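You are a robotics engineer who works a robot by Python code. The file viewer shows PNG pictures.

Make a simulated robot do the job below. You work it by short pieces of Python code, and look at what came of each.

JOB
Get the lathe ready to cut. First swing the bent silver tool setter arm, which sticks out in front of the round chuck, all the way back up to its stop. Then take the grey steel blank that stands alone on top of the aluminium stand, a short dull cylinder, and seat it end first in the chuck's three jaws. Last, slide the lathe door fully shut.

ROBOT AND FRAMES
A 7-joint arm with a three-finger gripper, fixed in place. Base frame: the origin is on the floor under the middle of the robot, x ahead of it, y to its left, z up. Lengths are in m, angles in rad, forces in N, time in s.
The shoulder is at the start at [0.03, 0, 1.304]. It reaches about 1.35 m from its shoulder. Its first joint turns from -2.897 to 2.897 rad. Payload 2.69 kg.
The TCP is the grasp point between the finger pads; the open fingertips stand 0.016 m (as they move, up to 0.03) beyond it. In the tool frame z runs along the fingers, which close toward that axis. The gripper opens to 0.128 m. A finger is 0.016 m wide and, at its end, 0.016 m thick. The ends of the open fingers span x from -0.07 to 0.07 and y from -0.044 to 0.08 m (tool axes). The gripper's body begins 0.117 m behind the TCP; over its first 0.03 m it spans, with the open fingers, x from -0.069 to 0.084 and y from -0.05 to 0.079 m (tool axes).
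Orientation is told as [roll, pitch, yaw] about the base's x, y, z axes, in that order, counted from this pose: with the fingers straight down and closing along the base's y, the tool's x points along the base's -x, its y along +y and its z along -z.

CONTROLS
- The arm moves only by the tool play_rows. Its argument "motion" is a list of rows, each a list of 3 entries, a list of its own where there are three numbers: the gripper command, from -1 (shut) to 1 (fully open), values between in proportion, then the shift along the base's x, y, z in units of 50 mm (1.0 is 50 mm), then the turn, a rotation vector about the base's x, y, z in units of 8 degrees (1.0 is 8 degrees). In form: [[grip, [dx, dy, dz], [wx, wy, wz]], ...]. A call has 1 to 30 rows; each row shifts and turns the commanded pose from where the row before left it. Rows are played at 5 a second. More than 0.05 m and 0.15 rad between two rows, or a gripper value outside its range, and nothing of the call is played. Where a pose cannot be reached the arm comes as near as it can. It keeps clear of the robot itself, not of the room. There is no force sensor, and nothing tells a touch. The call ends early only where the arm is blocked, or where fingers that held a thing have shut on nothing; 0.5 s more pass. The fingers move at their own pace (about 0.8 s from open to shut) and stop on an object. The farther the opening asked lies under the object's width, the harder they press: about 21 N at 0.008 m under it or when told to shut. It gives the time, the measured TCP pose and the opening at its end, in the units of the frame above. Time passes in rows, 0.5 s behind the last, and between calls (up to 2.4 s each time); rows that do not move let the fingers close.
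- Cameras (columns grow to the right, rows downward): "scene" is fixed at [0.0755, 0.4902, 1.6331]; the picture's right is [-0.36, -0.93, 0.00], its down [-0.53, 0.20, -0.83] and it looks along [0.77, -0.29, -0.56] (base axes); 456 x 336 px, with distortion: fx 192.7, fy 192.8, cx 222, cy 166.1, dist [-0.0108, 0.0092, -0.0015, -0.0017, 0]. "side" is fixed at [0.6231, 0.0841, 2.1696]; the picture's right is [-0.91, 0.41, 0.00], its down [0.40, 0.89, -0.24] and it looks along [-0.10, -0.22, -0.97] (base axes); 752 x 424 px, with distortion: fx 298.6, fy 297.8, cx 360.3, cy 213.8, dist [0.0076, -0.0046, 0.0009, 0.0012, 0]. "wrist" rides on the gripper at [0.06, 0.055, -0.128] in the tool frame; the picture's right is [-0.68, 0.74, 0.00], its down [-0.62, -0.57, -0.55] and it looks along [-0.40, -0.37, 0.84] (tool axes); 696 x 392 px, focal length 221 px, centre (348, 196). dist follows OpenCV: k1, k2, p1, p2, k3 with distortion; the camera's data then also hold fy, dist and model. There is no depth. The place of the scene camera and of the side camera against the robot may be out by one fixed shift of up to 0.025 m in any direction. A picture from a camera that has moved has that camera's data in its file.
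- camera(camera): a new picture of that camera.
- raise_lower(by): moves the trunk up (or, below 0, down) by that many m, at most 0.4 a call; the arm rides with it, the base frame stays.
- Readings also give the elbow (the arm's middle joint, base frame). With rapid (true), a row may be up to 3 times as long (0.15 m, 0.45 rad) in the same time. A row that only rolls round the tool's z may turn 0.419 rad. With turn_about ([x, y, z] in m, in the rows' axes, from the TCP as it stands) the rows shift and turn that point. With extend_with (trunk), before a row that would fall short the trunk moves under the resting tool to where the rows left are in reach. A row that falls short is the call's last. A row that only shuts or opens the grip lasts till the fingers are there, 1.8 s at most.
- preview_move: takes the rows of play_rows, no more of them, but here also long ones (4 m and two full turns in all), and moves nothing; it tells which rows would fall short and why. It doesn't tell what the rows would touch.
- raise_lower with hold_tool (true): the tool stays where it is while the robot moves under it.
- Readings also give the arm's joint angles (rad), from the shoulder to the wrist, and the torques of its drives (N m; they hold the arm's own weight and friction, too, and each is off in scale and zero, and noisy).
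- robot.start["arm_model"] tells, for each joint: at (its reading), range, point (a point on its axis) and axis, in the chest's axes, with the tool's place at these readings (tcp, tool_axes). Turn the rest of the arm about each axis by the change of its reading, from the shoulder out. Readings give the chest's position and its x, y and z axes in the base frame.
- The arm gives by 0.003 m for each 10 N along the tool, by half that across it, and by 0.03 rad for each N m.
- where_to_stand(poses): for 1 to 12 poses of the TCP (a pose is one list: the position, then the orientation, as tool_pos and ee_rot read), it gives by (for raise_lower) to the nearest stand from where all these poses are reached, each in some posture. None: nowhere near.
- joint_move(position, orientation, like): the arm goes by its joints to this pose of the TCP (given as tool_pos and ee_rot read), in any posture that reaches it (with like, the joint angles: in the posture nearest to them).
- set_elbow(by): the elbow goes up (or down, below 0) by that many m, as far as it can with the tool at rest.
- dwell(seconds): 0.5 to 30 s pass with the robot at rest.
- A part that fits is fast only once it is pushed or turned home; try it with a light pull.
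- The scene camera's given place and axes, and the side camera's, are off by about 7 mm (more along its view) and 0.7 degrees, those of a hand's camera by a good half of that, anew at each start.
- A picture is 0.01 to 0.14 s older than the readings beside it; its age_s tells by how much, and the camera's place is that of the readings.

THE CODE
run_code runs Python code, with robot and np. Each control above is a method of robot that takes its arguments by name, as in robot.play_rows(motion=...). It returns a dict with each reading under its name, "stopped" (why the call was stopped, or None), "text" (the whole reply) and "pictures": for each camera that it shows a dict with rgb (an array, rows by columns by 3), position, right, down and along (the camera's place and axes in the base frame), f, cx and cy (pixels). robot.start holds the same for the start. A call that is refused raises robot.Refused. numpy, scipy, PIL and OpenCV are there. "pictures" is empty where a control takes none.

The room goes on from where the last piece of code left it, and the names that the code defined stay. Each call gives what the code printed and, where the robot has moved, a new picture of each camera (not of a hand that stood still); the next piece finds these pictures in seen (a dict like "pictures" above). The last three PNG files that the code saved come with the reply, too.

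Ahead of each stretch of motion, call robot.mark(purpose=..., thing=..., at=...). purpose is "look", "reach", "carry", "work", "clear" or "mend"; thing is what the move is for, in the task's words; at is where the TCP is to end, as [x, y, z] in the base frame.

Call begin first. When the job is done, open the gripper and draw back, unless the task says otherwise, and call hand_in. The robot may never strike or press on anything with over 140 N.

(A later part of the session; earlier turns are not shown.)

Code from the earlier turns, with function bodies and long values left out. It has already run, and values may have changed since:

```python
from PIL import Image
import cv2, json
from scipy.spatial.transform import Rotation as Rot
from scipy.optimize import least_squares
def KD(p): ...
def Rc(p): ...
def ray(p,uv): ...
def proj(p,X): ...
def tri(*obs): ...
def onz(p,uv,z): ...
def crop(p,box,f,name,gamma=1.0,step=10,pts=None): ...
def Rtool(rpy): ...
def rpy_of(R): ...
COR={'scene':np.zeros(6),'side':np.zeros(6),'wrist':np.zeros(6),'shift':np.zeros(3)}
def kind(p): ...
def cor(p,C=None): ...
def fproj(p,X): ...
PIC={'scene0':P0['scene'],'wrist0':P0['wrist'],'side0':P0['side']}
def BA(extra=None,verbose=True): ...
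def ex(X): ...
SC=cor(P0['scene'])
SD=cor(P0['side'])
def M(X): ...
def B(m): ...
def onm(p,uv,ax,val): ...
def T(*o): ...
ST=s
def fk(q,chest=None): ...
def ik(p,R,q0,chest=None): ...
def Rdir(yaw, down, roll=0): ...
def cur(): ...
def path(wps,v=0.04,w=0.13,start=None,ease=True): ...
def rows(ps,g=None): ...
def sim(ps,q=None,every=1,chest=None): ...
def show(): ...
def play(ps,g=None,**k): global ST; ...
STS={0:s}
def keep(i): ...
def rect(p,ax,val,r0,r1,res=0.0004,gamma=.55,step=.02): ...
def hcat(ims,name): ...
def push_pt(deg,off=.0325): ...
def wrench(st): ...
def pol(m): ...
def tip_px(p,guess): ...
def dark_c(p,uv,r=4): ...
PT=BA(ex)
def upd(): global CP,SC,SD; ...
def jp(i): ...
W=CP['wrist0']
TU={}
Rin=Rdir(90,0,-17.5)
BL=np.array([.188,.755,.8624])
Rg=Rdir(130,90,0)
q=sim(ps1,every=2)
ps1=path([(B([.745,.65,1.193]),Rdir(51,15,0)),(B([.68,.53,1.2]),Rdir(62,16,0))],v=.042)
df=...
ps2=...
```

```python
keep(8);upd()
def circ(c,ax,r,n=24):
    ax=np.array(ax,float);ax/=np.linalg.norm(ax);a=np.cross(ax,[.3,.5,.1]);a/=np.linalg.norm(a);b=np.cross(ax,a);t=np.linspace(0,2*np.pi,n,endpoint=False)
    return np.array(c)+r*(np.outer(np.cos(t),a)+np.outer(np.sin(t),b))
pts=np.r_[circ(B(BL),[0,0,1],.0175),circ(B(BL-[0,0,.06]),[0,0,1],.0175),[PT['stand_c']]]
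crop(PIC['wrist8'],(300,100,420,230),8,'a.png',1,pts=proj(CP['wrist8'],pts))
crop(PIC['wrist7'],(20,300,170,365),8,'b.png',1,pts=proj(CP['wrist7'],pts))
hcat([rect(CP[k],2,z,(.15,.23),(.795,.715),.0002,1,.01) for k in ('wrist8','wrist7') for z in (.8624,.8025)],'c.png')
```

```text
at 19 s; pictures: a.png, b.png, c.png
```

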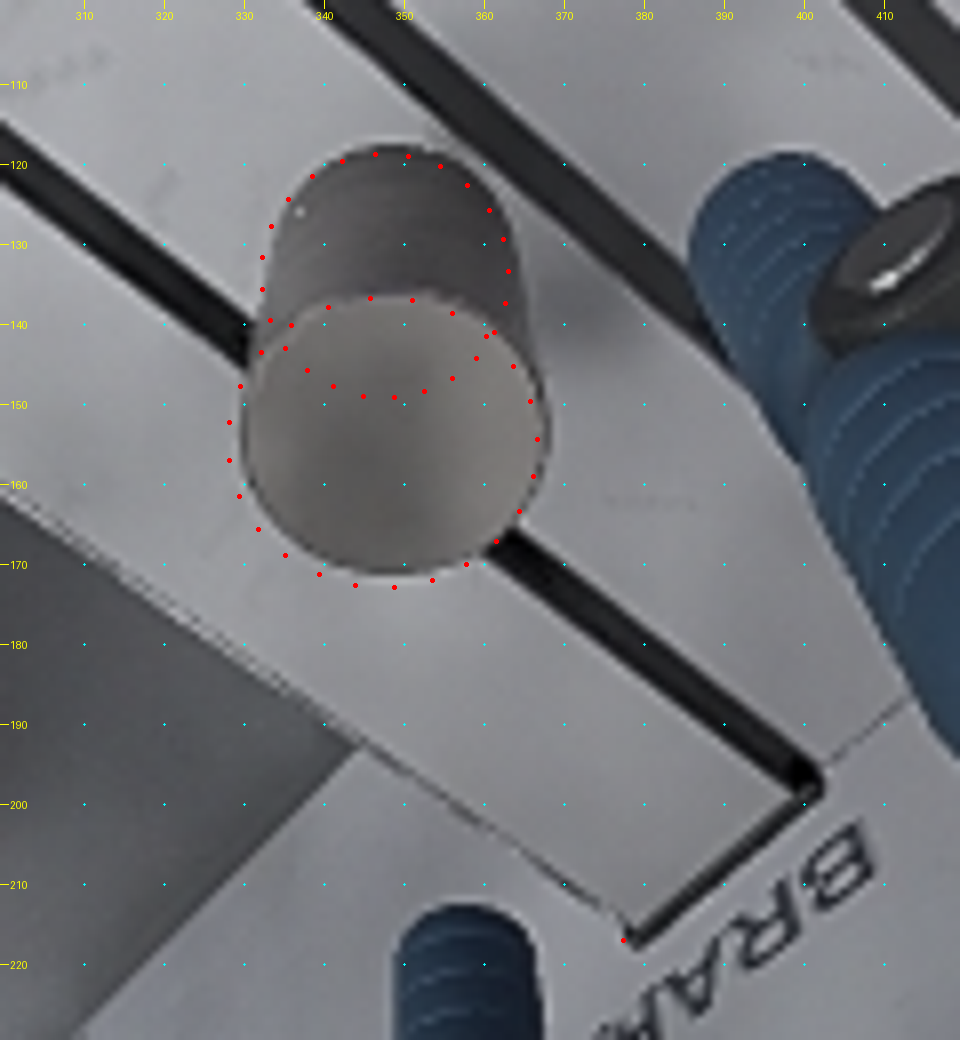

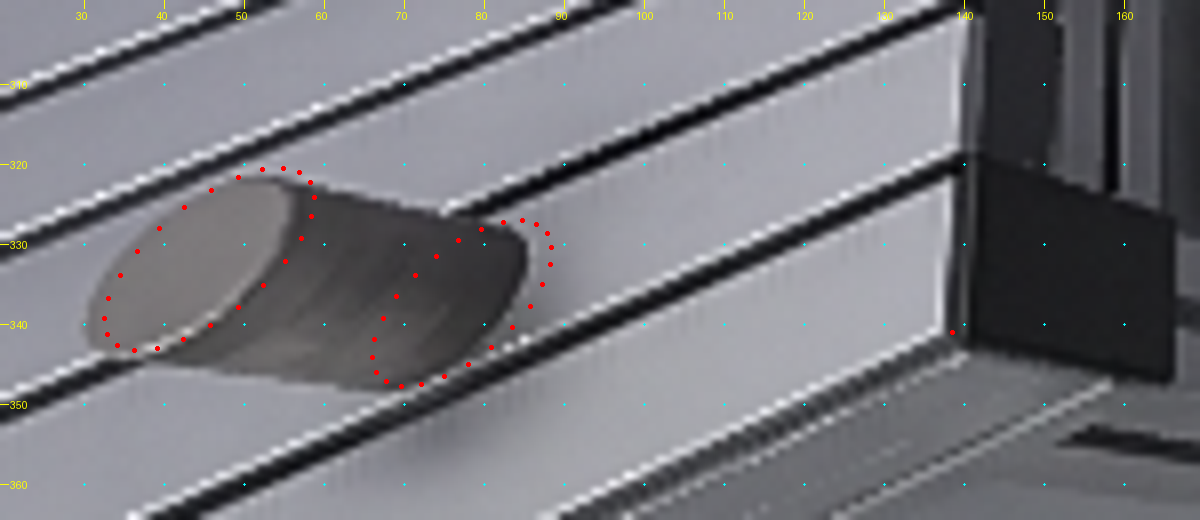

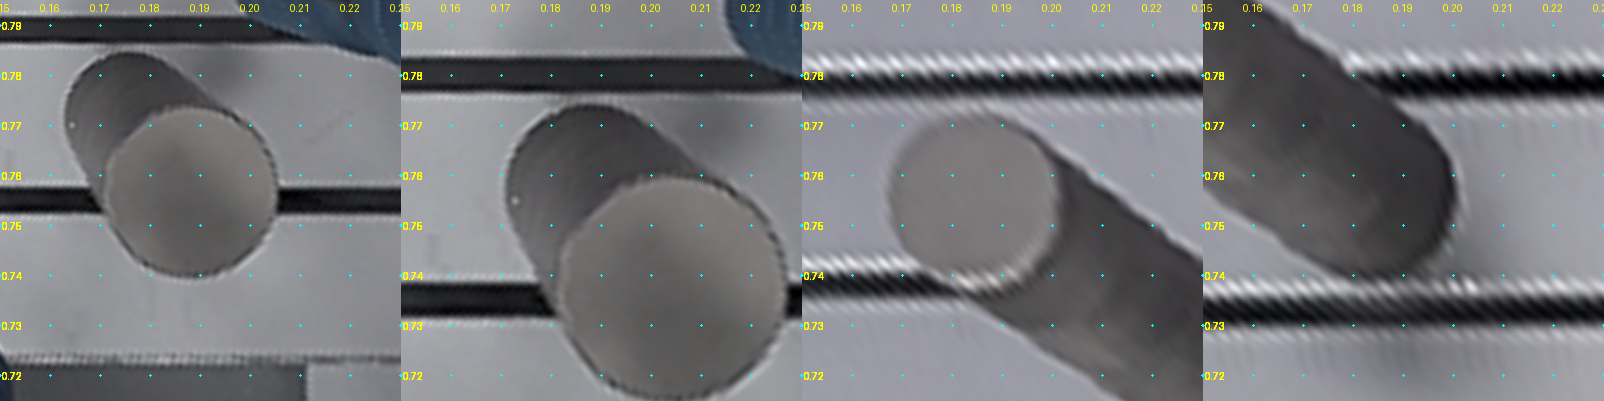

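```python
G=np.array([.188,.756,.856])
play(path([(B(G),Rg)],v=.025),[.2,.1,0,0])
PIC['wrist9']=robot.camera(camera='wrist')['pictures']['wrist'];STS[9]=ST
play([(B(G),Rg)],-1)
```

```text
t 20.6 stopped None M [0.1877 0.7563 0.8579] err [-0.0003  0.0003  0.0019] rot [-0.0062 -0.0012 -0.0049] gap 0.064
 q [-0.562, 0.871, 0.232, 1.552, -0.003, 0.492, 1.485] tau [-0.2, -67.41, -25.51, -8.43, -0.05, -0.33, -0.05] elbow [0.124  0.4852 1.5685] chest 1.3043
t 22.2 stopped None M [0.1892 0.7565 0.8562] err [0.0012 0.0005 0.0002] rot [-0.0059  0.0008 -0.0049] gap 0.035
 q [-0.562, 0.871, 0.234, 1.55, -0.003, 0.492, 1.484] tau [-0.28, -71.57, -28.11, -9.36, -0.13, -0.23, -0.01] elbow [0.1274 0.4849 1.5685] chest 1.3042
at 22 s; pictures: scene, wrist, side
```

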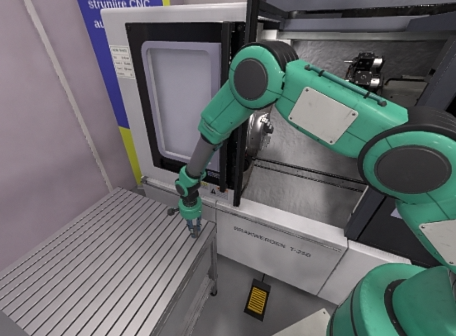

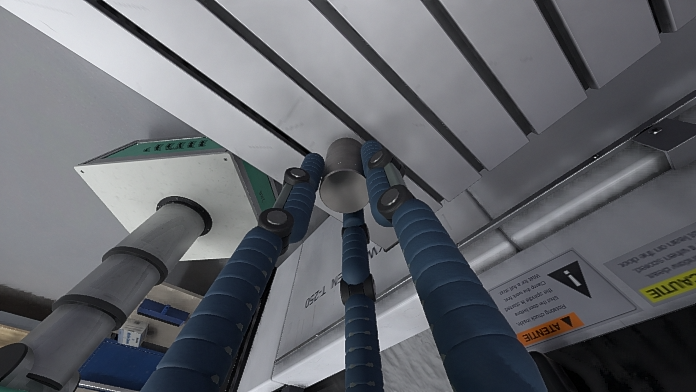

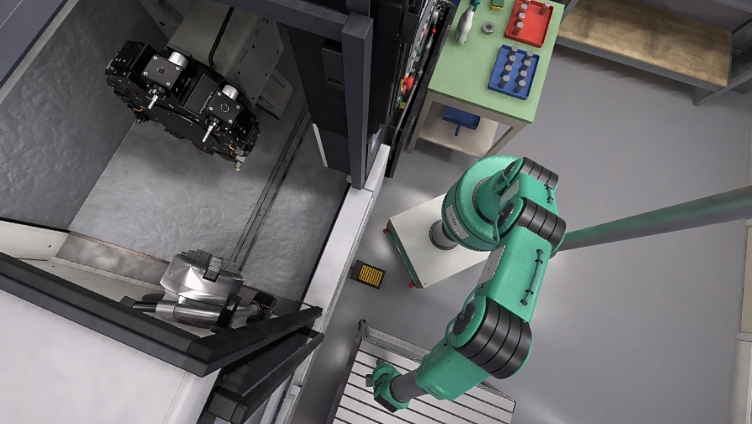

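```python
keep(10);upd()
print('post',[onm(SD,u,2,.745) for u in [(351.5,187.5),(360,189.5),(346,181),(327,166.5)]])
print('post sc',[onm(SC,u,2,.745) for u in [(347.5,239.5),(344,236),(343,229)]])
print('post top',[onm(SD,u,1,l) for u in [(363.5,38),(341.5,31),(321,47)] for l in (.03,.05,.08)])
print('strip',T((SD,(313.5,123.5)),(SC,(385,155.5))),T((SD,(325.5,166)),(SC,(352.5,212.5)),(CP['wrist0'],(217,216))))
crop(PIC['scene0'],(330,0,456,260),4,'a.png',0.5)
crop(PIC['side5'],(330,100,620,260),5,'b.png',0.7,pts=proj(SD,jp(5)[2][1:]))
print(((jp(5)[2]-SD['position'])@SD['along'])/SD['f'])
pts=np.r_[circ(B([.188,.7565,.8624]),[0,0,1],.0175),circ(B([.188,.7565,.8024]),[0,0,1],.0175)]
crop(PIC['wrist10'],(280,120,420,240),8,'c.png',.7,pts=proj(CP['wrist10'],pts))
ps=path([(B([.19,.752,.92]),Rg),(B([.25,.68,1.02]),Rdir(124,75,-3)),(B([.48,.51,1.09]),Rdir(98,28,-12)),(B([.70,.50,1.088]),Rdir(90,3,-17.5)),(B([.84,.505,1.088]),Rin)],v=.042,w=.13)
sim(ps,every=2);print(robot.preview_move(motion=rows(ps))['text'])
```

```text
post [array([0.5921, 0.0478, 0.745 ]), array([0.5483, 0.0425, 0.745 ]), array([0.6307, 0.0252, 0.745 ]), array([ 0.7505, -0.0137,  0.745 ])]
post sc [array([0.5311, 0.0254, 0.745 ]), array([0.5474, 0.0411, 0.745 ]), array([0.5955, 0.0433, 0.745 ])]
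post top [array([0.5525, 0.03  , 1.6732]), array([0.5454, 0.05  , 1.6949]), array([0.5348, 0.08  , 1.7274]), array([0.6003, 0.03  , 1.6732]), array([0.5912, 0.05  , 1.6949]), array([0.5775, 0.08  , 1.7275]), array([0.6535, 0.03  , 1.6111]), array([0.6421, 0.05  , 1.6355]), array([0.6249, 0.08  , 1.672 ])]
strip (array([ 0.7642, -0.0169,  1.1466]), [[-0.0, 0.0], [0.0, -0.0]]) (array([ 0.7601, -0.0169,  0.743 ]), [[0.1, -0.5], [-0.2, -0.5], [0.3, -0.9]])
[0.0037 0.0031 0.0022 0.0019 0.0022 0.003  0.0031]
0 [-0.56  0.84  0.23  1.57 -0.    0.5   1.48] tcp [0.188 0.755 0.877] wr [0.19 0.76 1.16] el [0.13 0.48 1.58] 0.0
2 [-0.52  0.7   0.23  1.68  0.13  0.5   1.34] tcp [0.199 0.739 0.956] wr [0.21 0.72 1.23] el [0.13 0.43 1.65] 0.0
4 [-0.4   0.53  0.28  1.79  0.44  0.45  0.97] tcp [0.238 0.692 1.011] wr [0.27 0.64 1.28] el [0.16 0.37 1.7 ] 0.0
6 [-0.23  0.3   0.53  1.81  1.    0.43  0.35] tcp [0.292 0.642 1.044] wr [0.34 0.53 1.3 ] el [0.19 0.29 1.72] 0.0
8 [-0.03  0.13  0.76  1.76  1.38  0.56 -0.11] tcp [0.354 0.592 1.068] wr [0.4  0.43 1.29] el [0.21 0.22 1.72] 0.0
10 [ 0.17  0.09  0.87  1.72  1.56  0.78 -0.35] tcp [0.42  0.546 1.084] wr [0.46 0.34 1.26] el [0.25 0.18 1.7 ] 0.0
12 [ 0.35  0.16  0.94  1.64  1.65  1.02 -0.5 ] tcp [0.49  0.505 1.09 ] wr [0.52 0.26 1.22] el [0.3  0.15 1.66] 0.0
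14 [ 0.44  0.29  0.94  1.49  1.7   1.19 -0.57] tcp [0.571 0.493 1.089] wr [0.59 0.23 1.17] el [0.36 0.14 1.62] 0.0
16 [ 0.48  0.46  0.91  1.31  1.76  1.32 -0.57] tcp [0.654 0.498 1.088] wr [0.66 0.22 1.13] el [0.4  0.14 1.56] 0.0
18 [ 0.51  0.63  0.84  1.13  1.79  1.4  -0.52] tcp [0.737 0.5   1.088] wr [0.74 0.22 1.1 ] el [0.45 0.14 1.51] 0.0
20 [ 0.54  0.8   0.73  0.96  1.76  1.41 -0.4 ] tcp [0.819 0.504 1.088] wr [0.82 0.22 1.09] el [0.48 0.14 1.46] 0.0
21 [ 0.54  0.85  0.7   0.91  1.76  1.42 -0.37] tcp [0.84  0.505 1.088] wr [0.84 0.22 1.09] el [0.49 0.14 1.45] 0.0
every row is in reach
at 22 s; pictures: scene, wrist, side, a.png, b.png, c.png
```

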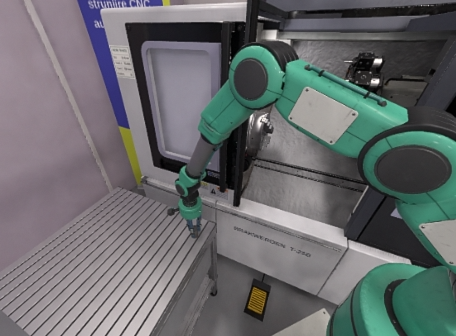

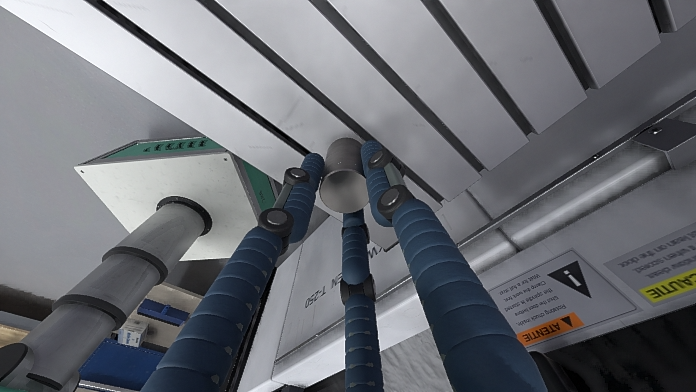

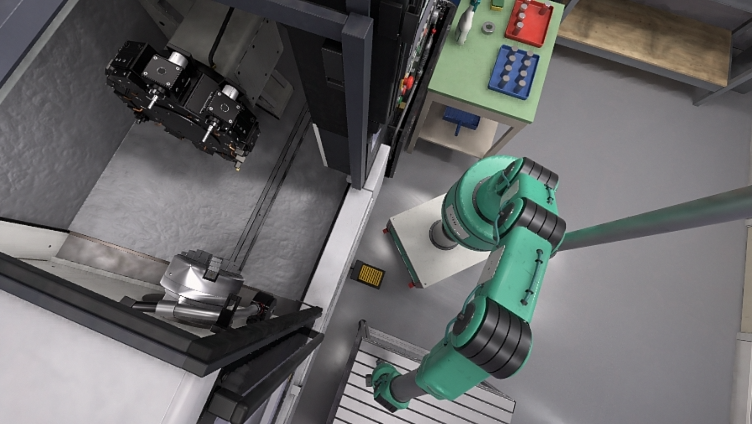

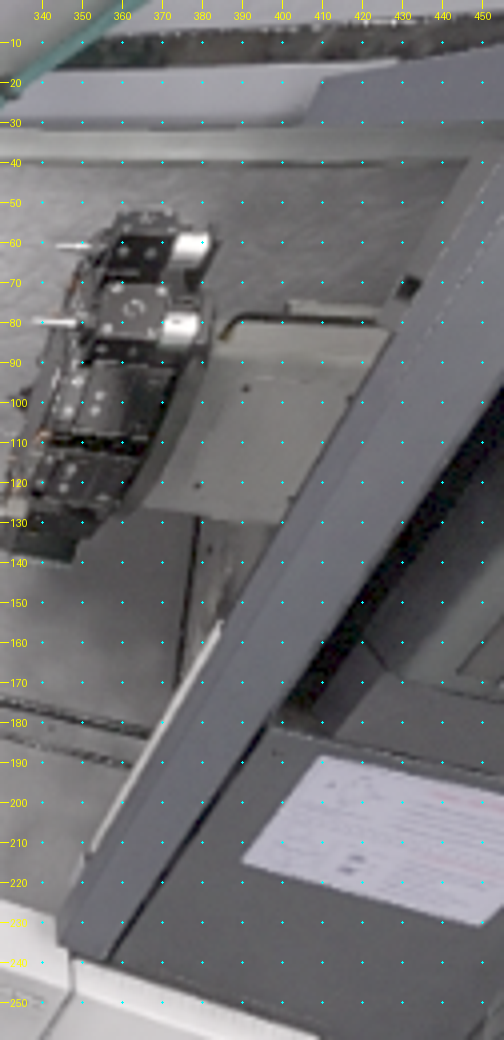

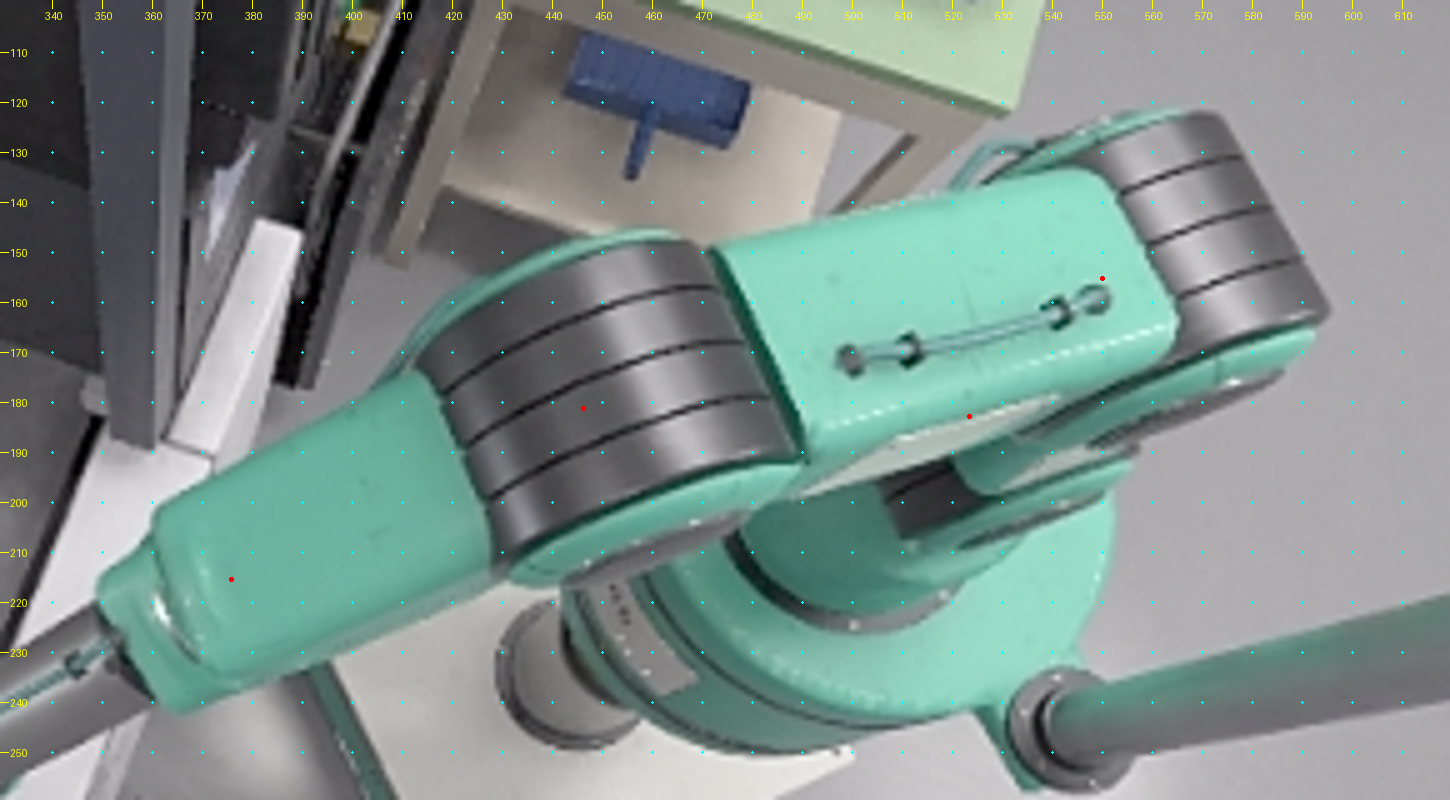

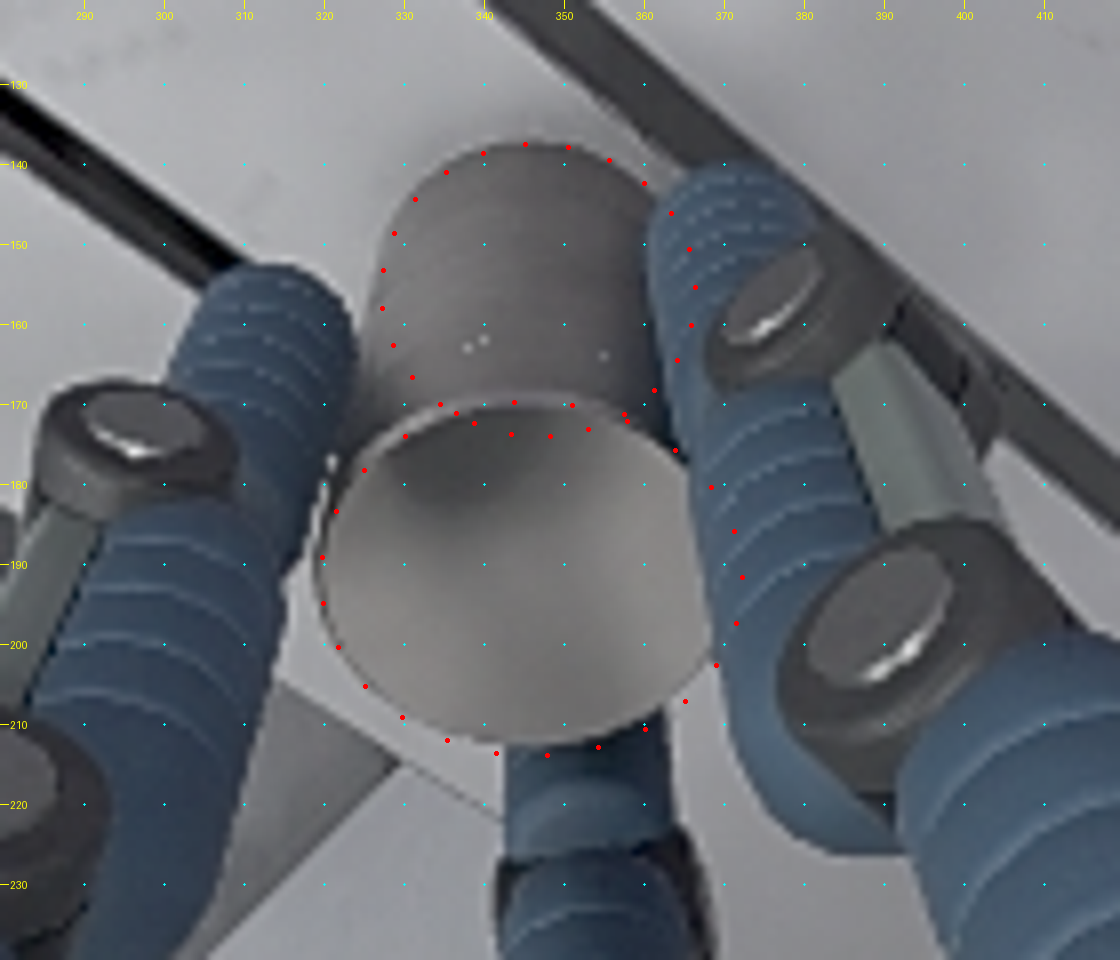

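```python
robot.mark(purpose='carry',thing='grey steel blank',at=B([.9075,.557,1.088]).tolist())
ps=path([(B([.19,.752,.92]),Rg),(B([.25,.68,1.02]),Rdir(124,75,-3)),(B([.48,.52,1.088]),Rdir(98,28,-12)),(B([.70,.503,1.088]),Rdir(90,3,-17.5)),(B([.86,.505,1.088]),Rin)],v=.042,w=.13)
play(ps,-1)
```

```text
t 27.3 stopped None M [0.8598 0.5035 1.0906] err [-0.0002 -0.0015  0.0026] rot [-0.0024  0.0016  0.0018] gap 0.035
 q [0.55, 0.92, 0.574, 0.937, 1.747, 1.417, -0.349] tau [-0.19, -79.41, -32.08, -12.57, 1.55, 2.82, 0.07] elbow [0.5067 0.1393 1.4475] chest 1.3044
at 27 s; pictures: scene, wrist, side
```

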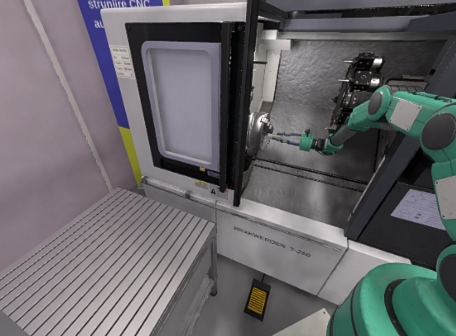

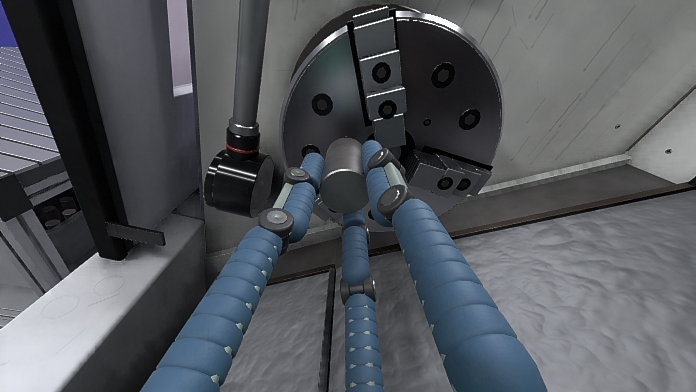

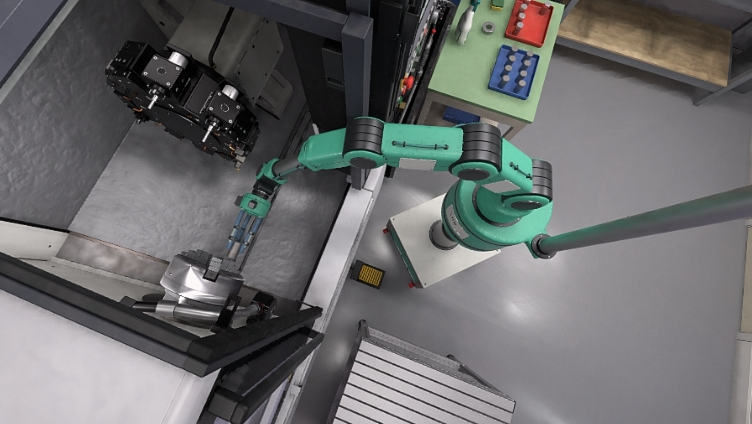

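```python
keep(11);upd()
p,R=cur()
pts=np.r_[circ(p-R[:,2]*.0062,R[:,2],.0175),circ(p+R[:,2]*.0538,R[:,2],.0175),[PT[k] for k in ('boltA','boltB','pin','boltC','jbolt_far','jtop_c2')]]
crop(PIC['wrist11'],(290,30,510,230),6,'a.png',.6,pts=proj(CP['wrist11'],pts))
crop(PIC['wrist7'],(380,60,530,225),7,'b.png',.6,pts=proj(CP['wrist7'],pts[48:]))
crop(PIC['side11'],(180,120,330,290),7,'c.png',.6,pts=proj(SD,pts[24:48:2]))
```

```text
at 27 s; pictures: a.png, b.png, c.png
```

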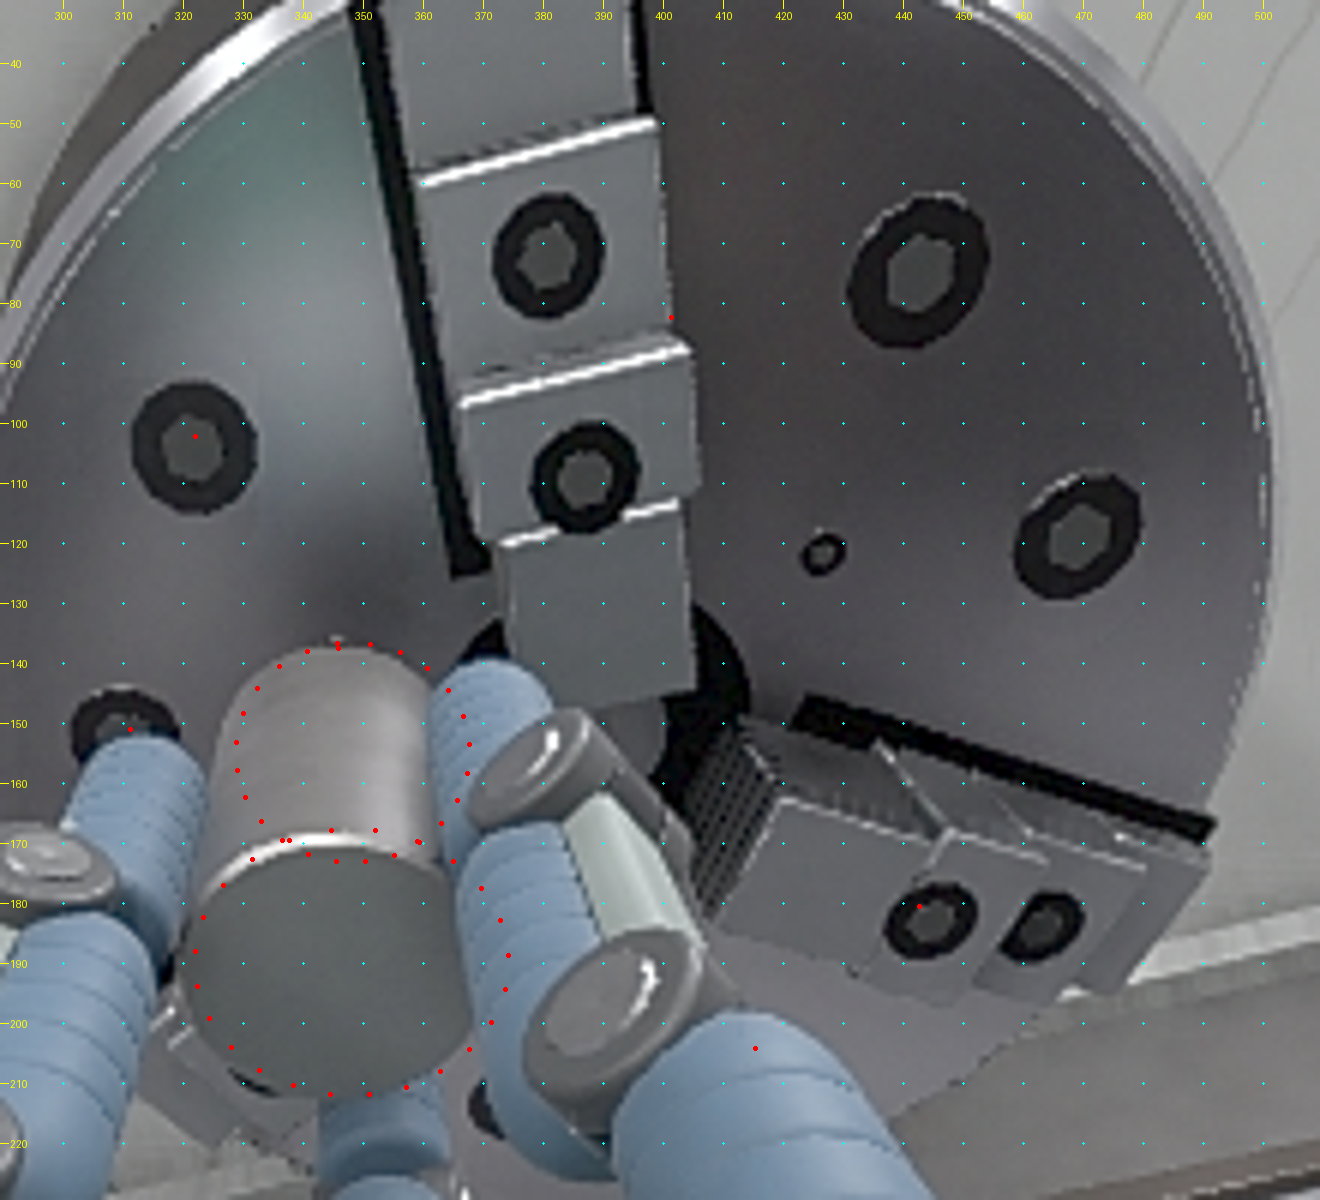

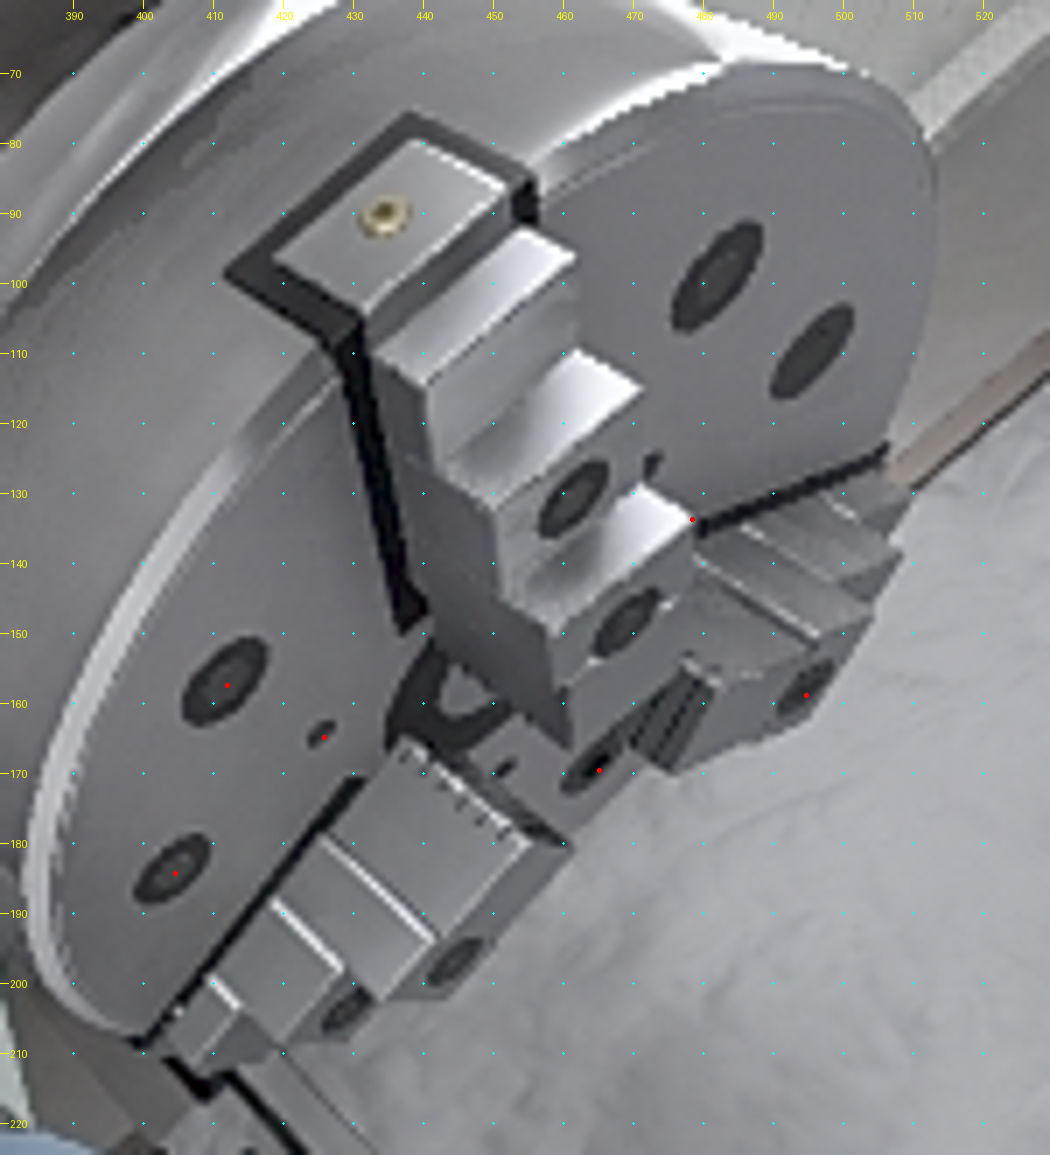

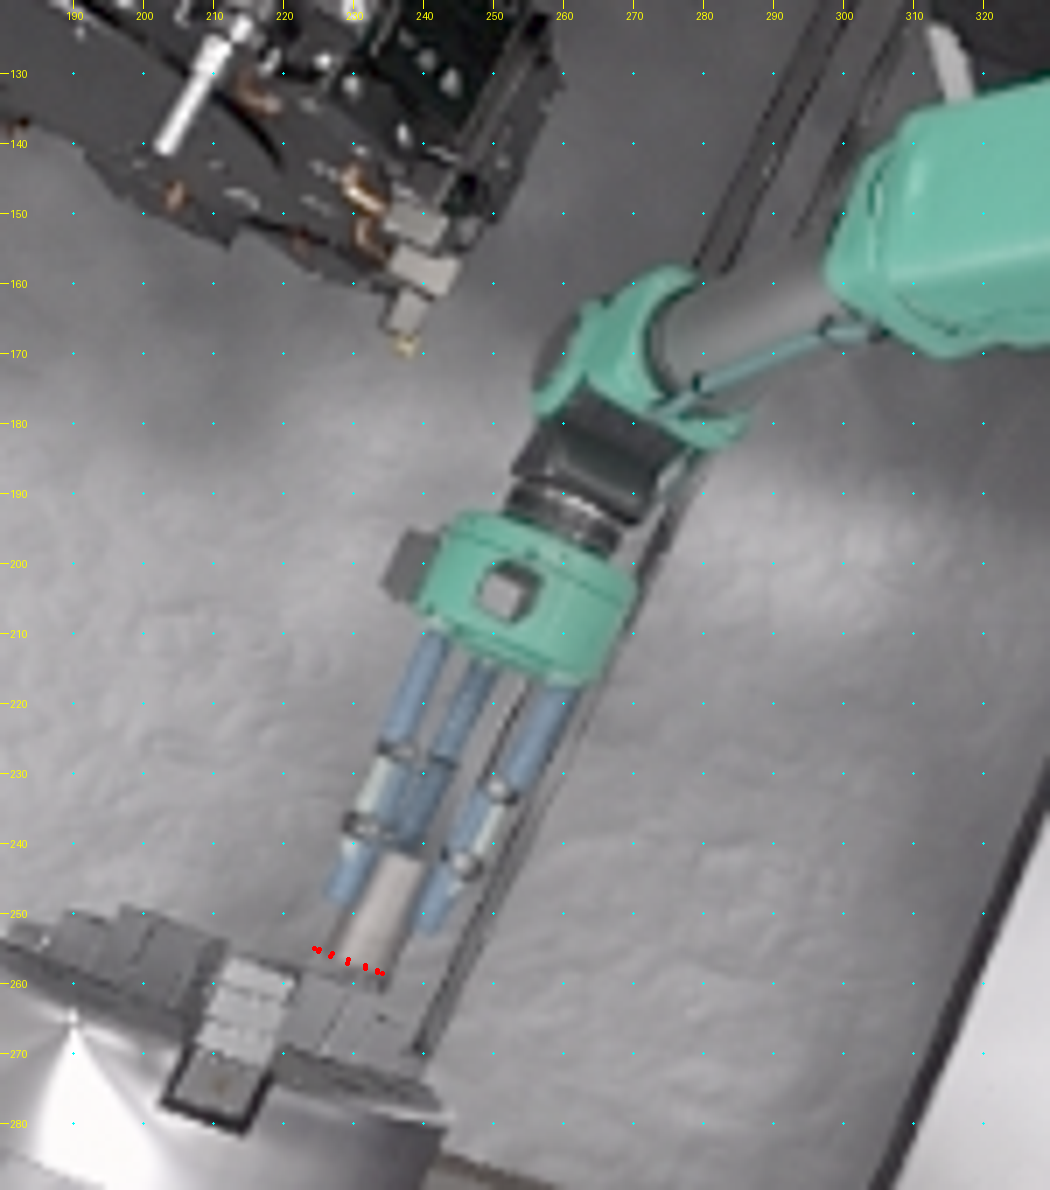

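```python
# chuck features: (type, k) -> observations
CO={
('bolt-',1):{'wrist1':(385,21),'wrist3':(396.5,179.9),'wrist7':(411.7,156.8),'wrist11':(321.6,103.9)},
('bolt+',1):{'wrist1':(380.8,60.4),'wrist2':(325,46.1),'wrist3':(389.3,210.7),'wrist7':(404,183.6)},
('bolt+',0):{'wrist3':(470.5,96.8),'wrist7':(481.9,98.9),'wrist11':(442.6,74.8)},
('bolt-',0):{'wrist3':(481.4,107.5),'wrist7':(495.4,109.6),'wrist11':(469,118.7)},
('bolt+',2):{'wrist1':(428.3,62),'wrist2':(406.3,51.5)},
('pin',1):{'wrist1':(396.8,38.7),'wrist2':(347.9,11.5),'wrist3':(411.5,183.1),'wrist7':(425.4,164.3)},
('pin',0):{'wrist11':(426.6,121.7)},
('jb',0):{'wrist1':(452,33.2),'wrist2':(435.8,5.7),'wrist7':(494.5,158),'wrist11':(444.5,182.8)},
('jb',1):{'wrist3':(466.8,161.3),'wrist7':(468.9,148.3),'wrist11':(386.9,109)},
('jb',2):{'wrist1':(416.7,72.8),'wrist2':(382.8,65.4),'wrist3':(437.3,217.3),'wrist7':(444.4,196.9)},
('jb2',0):{'wrist11':(463.2,183.9)},
('jb2',1):{'wrist3':(457.6,141.5),'wrist7':(461.4,130.8),'wrist11':(380.8,72)},
('jb2',2):{'wrist1':(404,85.7),'wrist7':(429,204)},
('jc-',2):{'wrist1':(423.2,48.8),'wrist2':(390.2,28.3),'wrist3':(448.8,197.2),'wrist7':(455.5,180)},
('jc+',2):{'wrist2':(400.7,38.3),'wrist3':(454.8,195.8),'wrist7':(461.6,180.6)},
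('jc-',1):{'wrist11':(405.2,143.7)},
('jc+',0):{'wrist11':(419.3,162.3)},
('jc-',0):{'wrist11':(408.8,182.7),'wrist7':(475.6,170.2)},
}
def cpt(g,t,k):
    c=g[:3];Rr=Rot.from_rotvec(g[3:6]).as_matrix()
    a,b,h={'bolt-':(g[6],-g[7],0),'bolt+':(g[6],g[7],0),'pin':(g[8],0,0),'jb':(g[9],0,g[10]),'jb2':(g[11],0,g[12]),'jc-':(g[13],-g[14],g[15]),'jc+':(g[13],g[14],g[15])}[t]
    th=np.radians(120*k+(60 if t[0] in 'bp' else 0))
    return c+Rr@np.array([a*np.cos(th)-b*np.sin(th),-h,a*np.sin(th)+b*np.cos(th)])
g0=np.array([.9075,.611,1.088,0,0,0,.084,.0275,.05,.055,.039,.08,.026,.0215,.012,.039])
def fit_chuck():
    pics=sorted({c for v in CO.values() for c in v})
    def cam(c,x):
        q=cor(PIC[c],{'wrist':x[16:22]});i=pics.index(c);e=x[22+6*i:28+6*i];tp=np.array(STS[int(c[5:])]['tool_pos']);Re=Rot.from_rotvec(e[3:]).as_matrix()
        q['position']=tp+Re@(q['position']-tp)+e[:3]
        for k in('right','down','along'): q[k]=Re@q[k]
        return q
    def res(x):
        C={c:cam(c,x) for c in pics};r=[(x[16:22]-COR['wrist'])/np.r_[[.0015]*3,[.003]*3],x[22:]/np.tile([.0005]*3+[.0015]*3,len(pics)),[x[3]/.003,x[5]/.005]]
        for (t,k),v in CO.items():
            for c,u in v.items(): r.append((fproj(C[c],B(cpt(x,t,k)))[0]-u)/.35)
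        return np.concatenate(r)
    so=least_squares(res,np.r_[g0,COR['wrist'],np.zeros(6*len(pics))],loss='soft_l1',f_scale=2,x_scale=.01);x=so.x
    print('cost',so.cost,'g',x[:16],'\nhe',x[16:22]);
    for i,c in enumerate(pics): print(c,M(x[22+6*i:25+6*i]),M(x[25+6*i:28+6*i]))
    return x,{c:cam(c,x) for c in pics}
X,CC=fit_chuck()
# blank in hand, by the same camera
def fit_blank(c,near,far,p,R):
    def res(x):
        r=[]
        for pts,cen in ((near,p+R@[x[0],x[1],x[4]]),(far,p+R@[x[2],x[3],x[4]+.06])):
            e=fproj(c,circ(cen,R[:,2],.0172,720));r+=[np.linalg.norm(e-u,axis=1).min() for u in pts]
        return np.r_[r,(x[4]+.0062)/.002]
    so=least_squares(res,[0,0,0,0,-.0062],x_scale=.001,diff_step=None);return so.x,so.cost
near=[(318.7,190),(322,201.5),(332,210),(345,212.5),(358,210.3),(345,168.6),(330,172.7),(358,171.5)];far=[(345,137.3),(333,141),(328,147.5),(356,140)]
xb,c=fit_blank(CC['wrist11'],near,far,p,R);print(xb,c)
print('blank end',M(p+R@[xb[2],xb[3],xb[4]+.06]),'rear',M(p+R@[xb[0],xb[1],xb[4]]),'tcp',M(p))
```

```text
cost 19.507673990428305 g [ 0.9108  0.6103  1.0869  0.0004  0.0015 -0.0006  0.0842  0.0273  0.0501
  0.0563  0.0401  0.0836  0.0283  0.0219  0.0122  0.0392] 
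he [ 0.0031  0.0025 -0.      0.0017 -0.0004 -0.0005]
wrist1 [-0.0003  0.0001 -0.0001] [-0.0002  0.0003  0.0008]
wrist11 [-0.      0.0005 -0.    ] [-0.0002  0.0003  0.0009]
wrist2 [ 0.0001 -0.0001  0.0002] [ 0.     -0.0004 -0.0001]
wrist3 [ 0.0001  0.0001 -0.0001] [ 0.0003 -0.     -0.0003]
wrist7 [ 0.     -0.0007  0.0001] [-0.0004 -0.0003 -0.0018]
[-0.0006 -0.0003 -0.0004 -0.0005 -0.0071] 0.4187733715297961
blank end [0.8598 0.5564 1.0898] rear [0.8602 0.4964 1.0901] tcp [0.8598 0.5035 1.0906]
at 27 s; pictures: none, as the robot has not moved
```

```python
COR['wrist']=X[16:22].copy();CH=X[:3].copy()
play([(B([.875,.507,1.0875]),Rin),(B([.897,.509,1.087]),Rin),(B([.9108,.511,1.0865]),Rin)],-1)
w=robot.camera(camera='wrist')['pictures']['wrist']
crop(w,(240,30,460,240),5,'a.png',.6,pts=proj(cor(w),[B(cpt(X,t,k)) for t,k in CO]))
crop(robot.camera(camera='side')['pictures']['side'],(180,120,330,290),6,'b.png',.6)
```

```text
t 28.4 stopped None M [0.9103 0.5103 1.0882] err [-0.0005 -0.0007  0.0017] rot [-0.0042  0.0026  0.0028] gap 0.035
 q [0.555, 1.045, 0.485, 0.805, 1.726, 1.403, -0.25] tau [-1.63, -84.15, -32.73, -13.02, 1.75, 2.48, 0.05] elbow [0.5233 0.1392 1.4107] chest 1.3044
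at 28 s; pictures: scene, wrist, side, a.png, b.png
```

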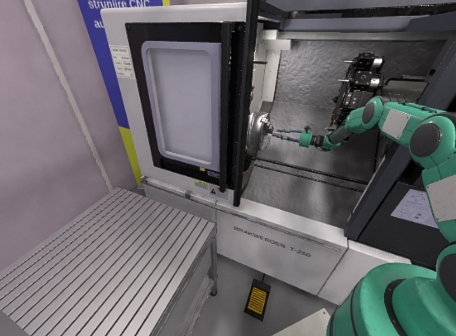

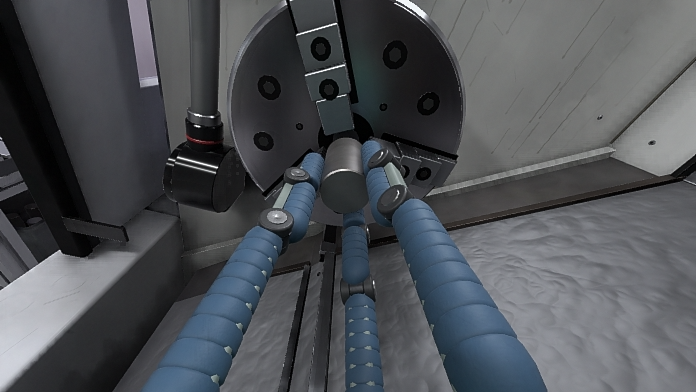

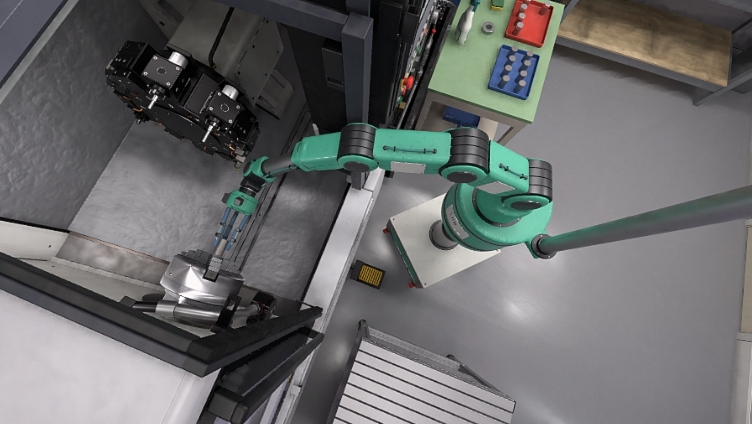

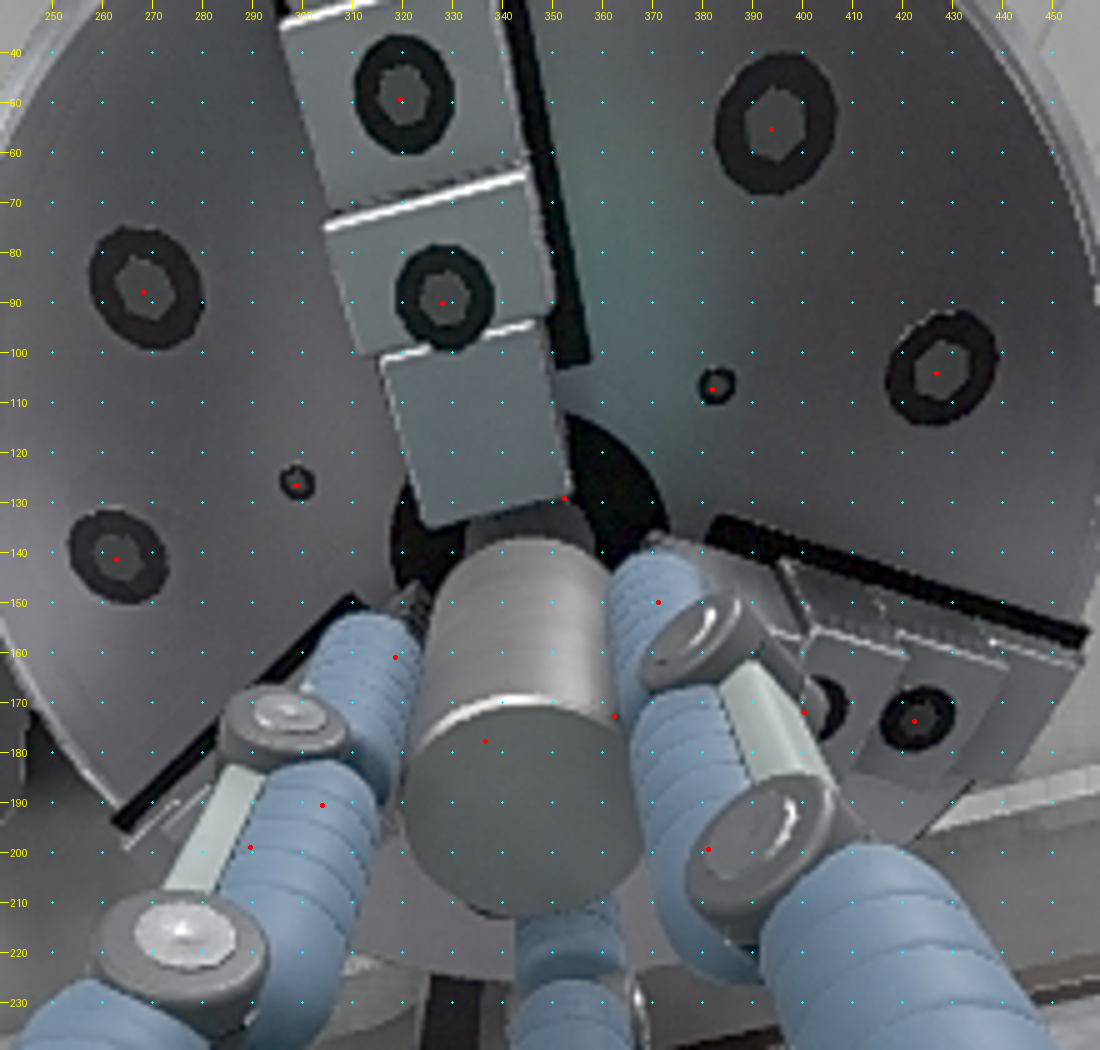

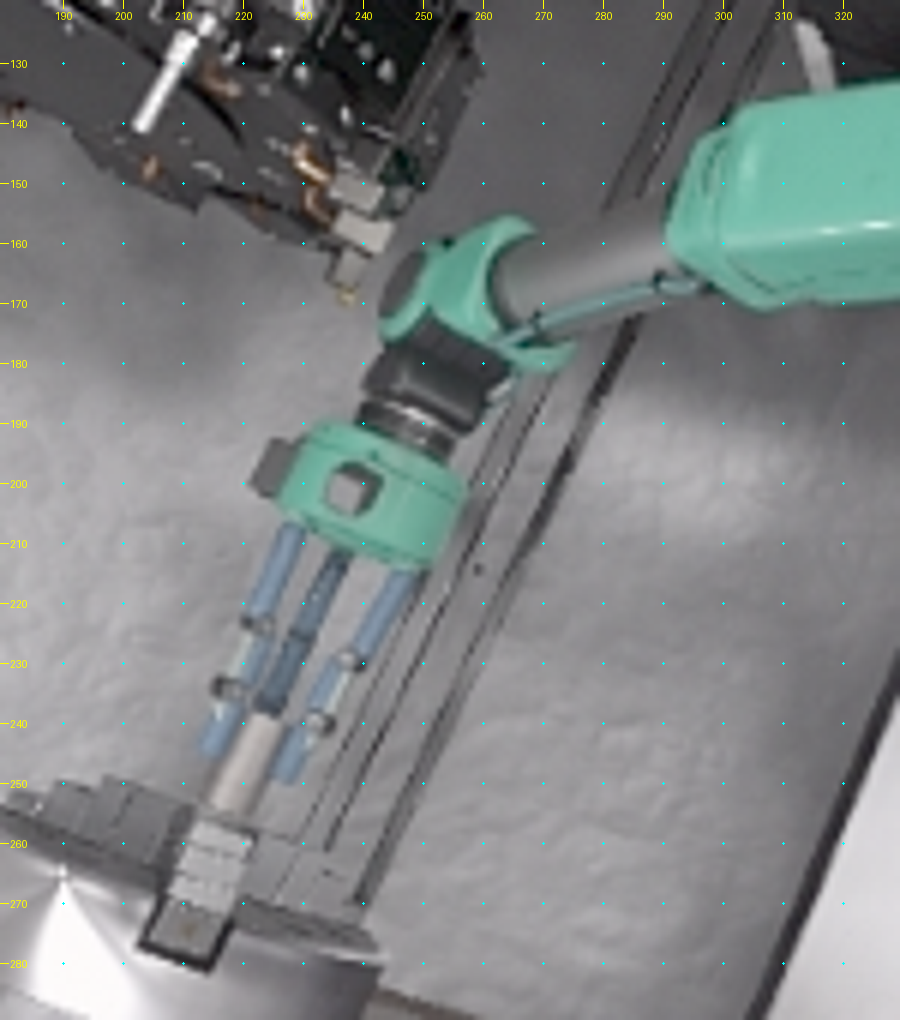

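```python
keep(12)
def ax(l): return (B([.9114,l,1.0865]),Rin)
play([ax(l) for l in (.515,.522,.530,.538,.545,.551,.555,.558)],-1)
w=robot.camera(camera='wrist')['pictures']['wrist']
crop(w,(240,30,460,240),5,'a.png',.6,pts=proj(cor(w),[B(cpt(X,t,k)) for t,k in CO]))
```

```text
t 30.2 stopped None M [0.9115 0.5568 1.0885] err [ 0.0001 -0.0012  0.002 ] rot [-0.005   0.0016  0.0053] gap 0.035
 q [0.506, 1.08, 0.461, 0.768, 1.756, 1.365, -0.23] tau [-2.69, -86.35, -33.51, -14.23, 1.76, 2.26, 0.03] elbow [0.5187 0.1628 1.3982] chest 1.3044
at 30 s; pictures: scene, wrist, side, a.png
```

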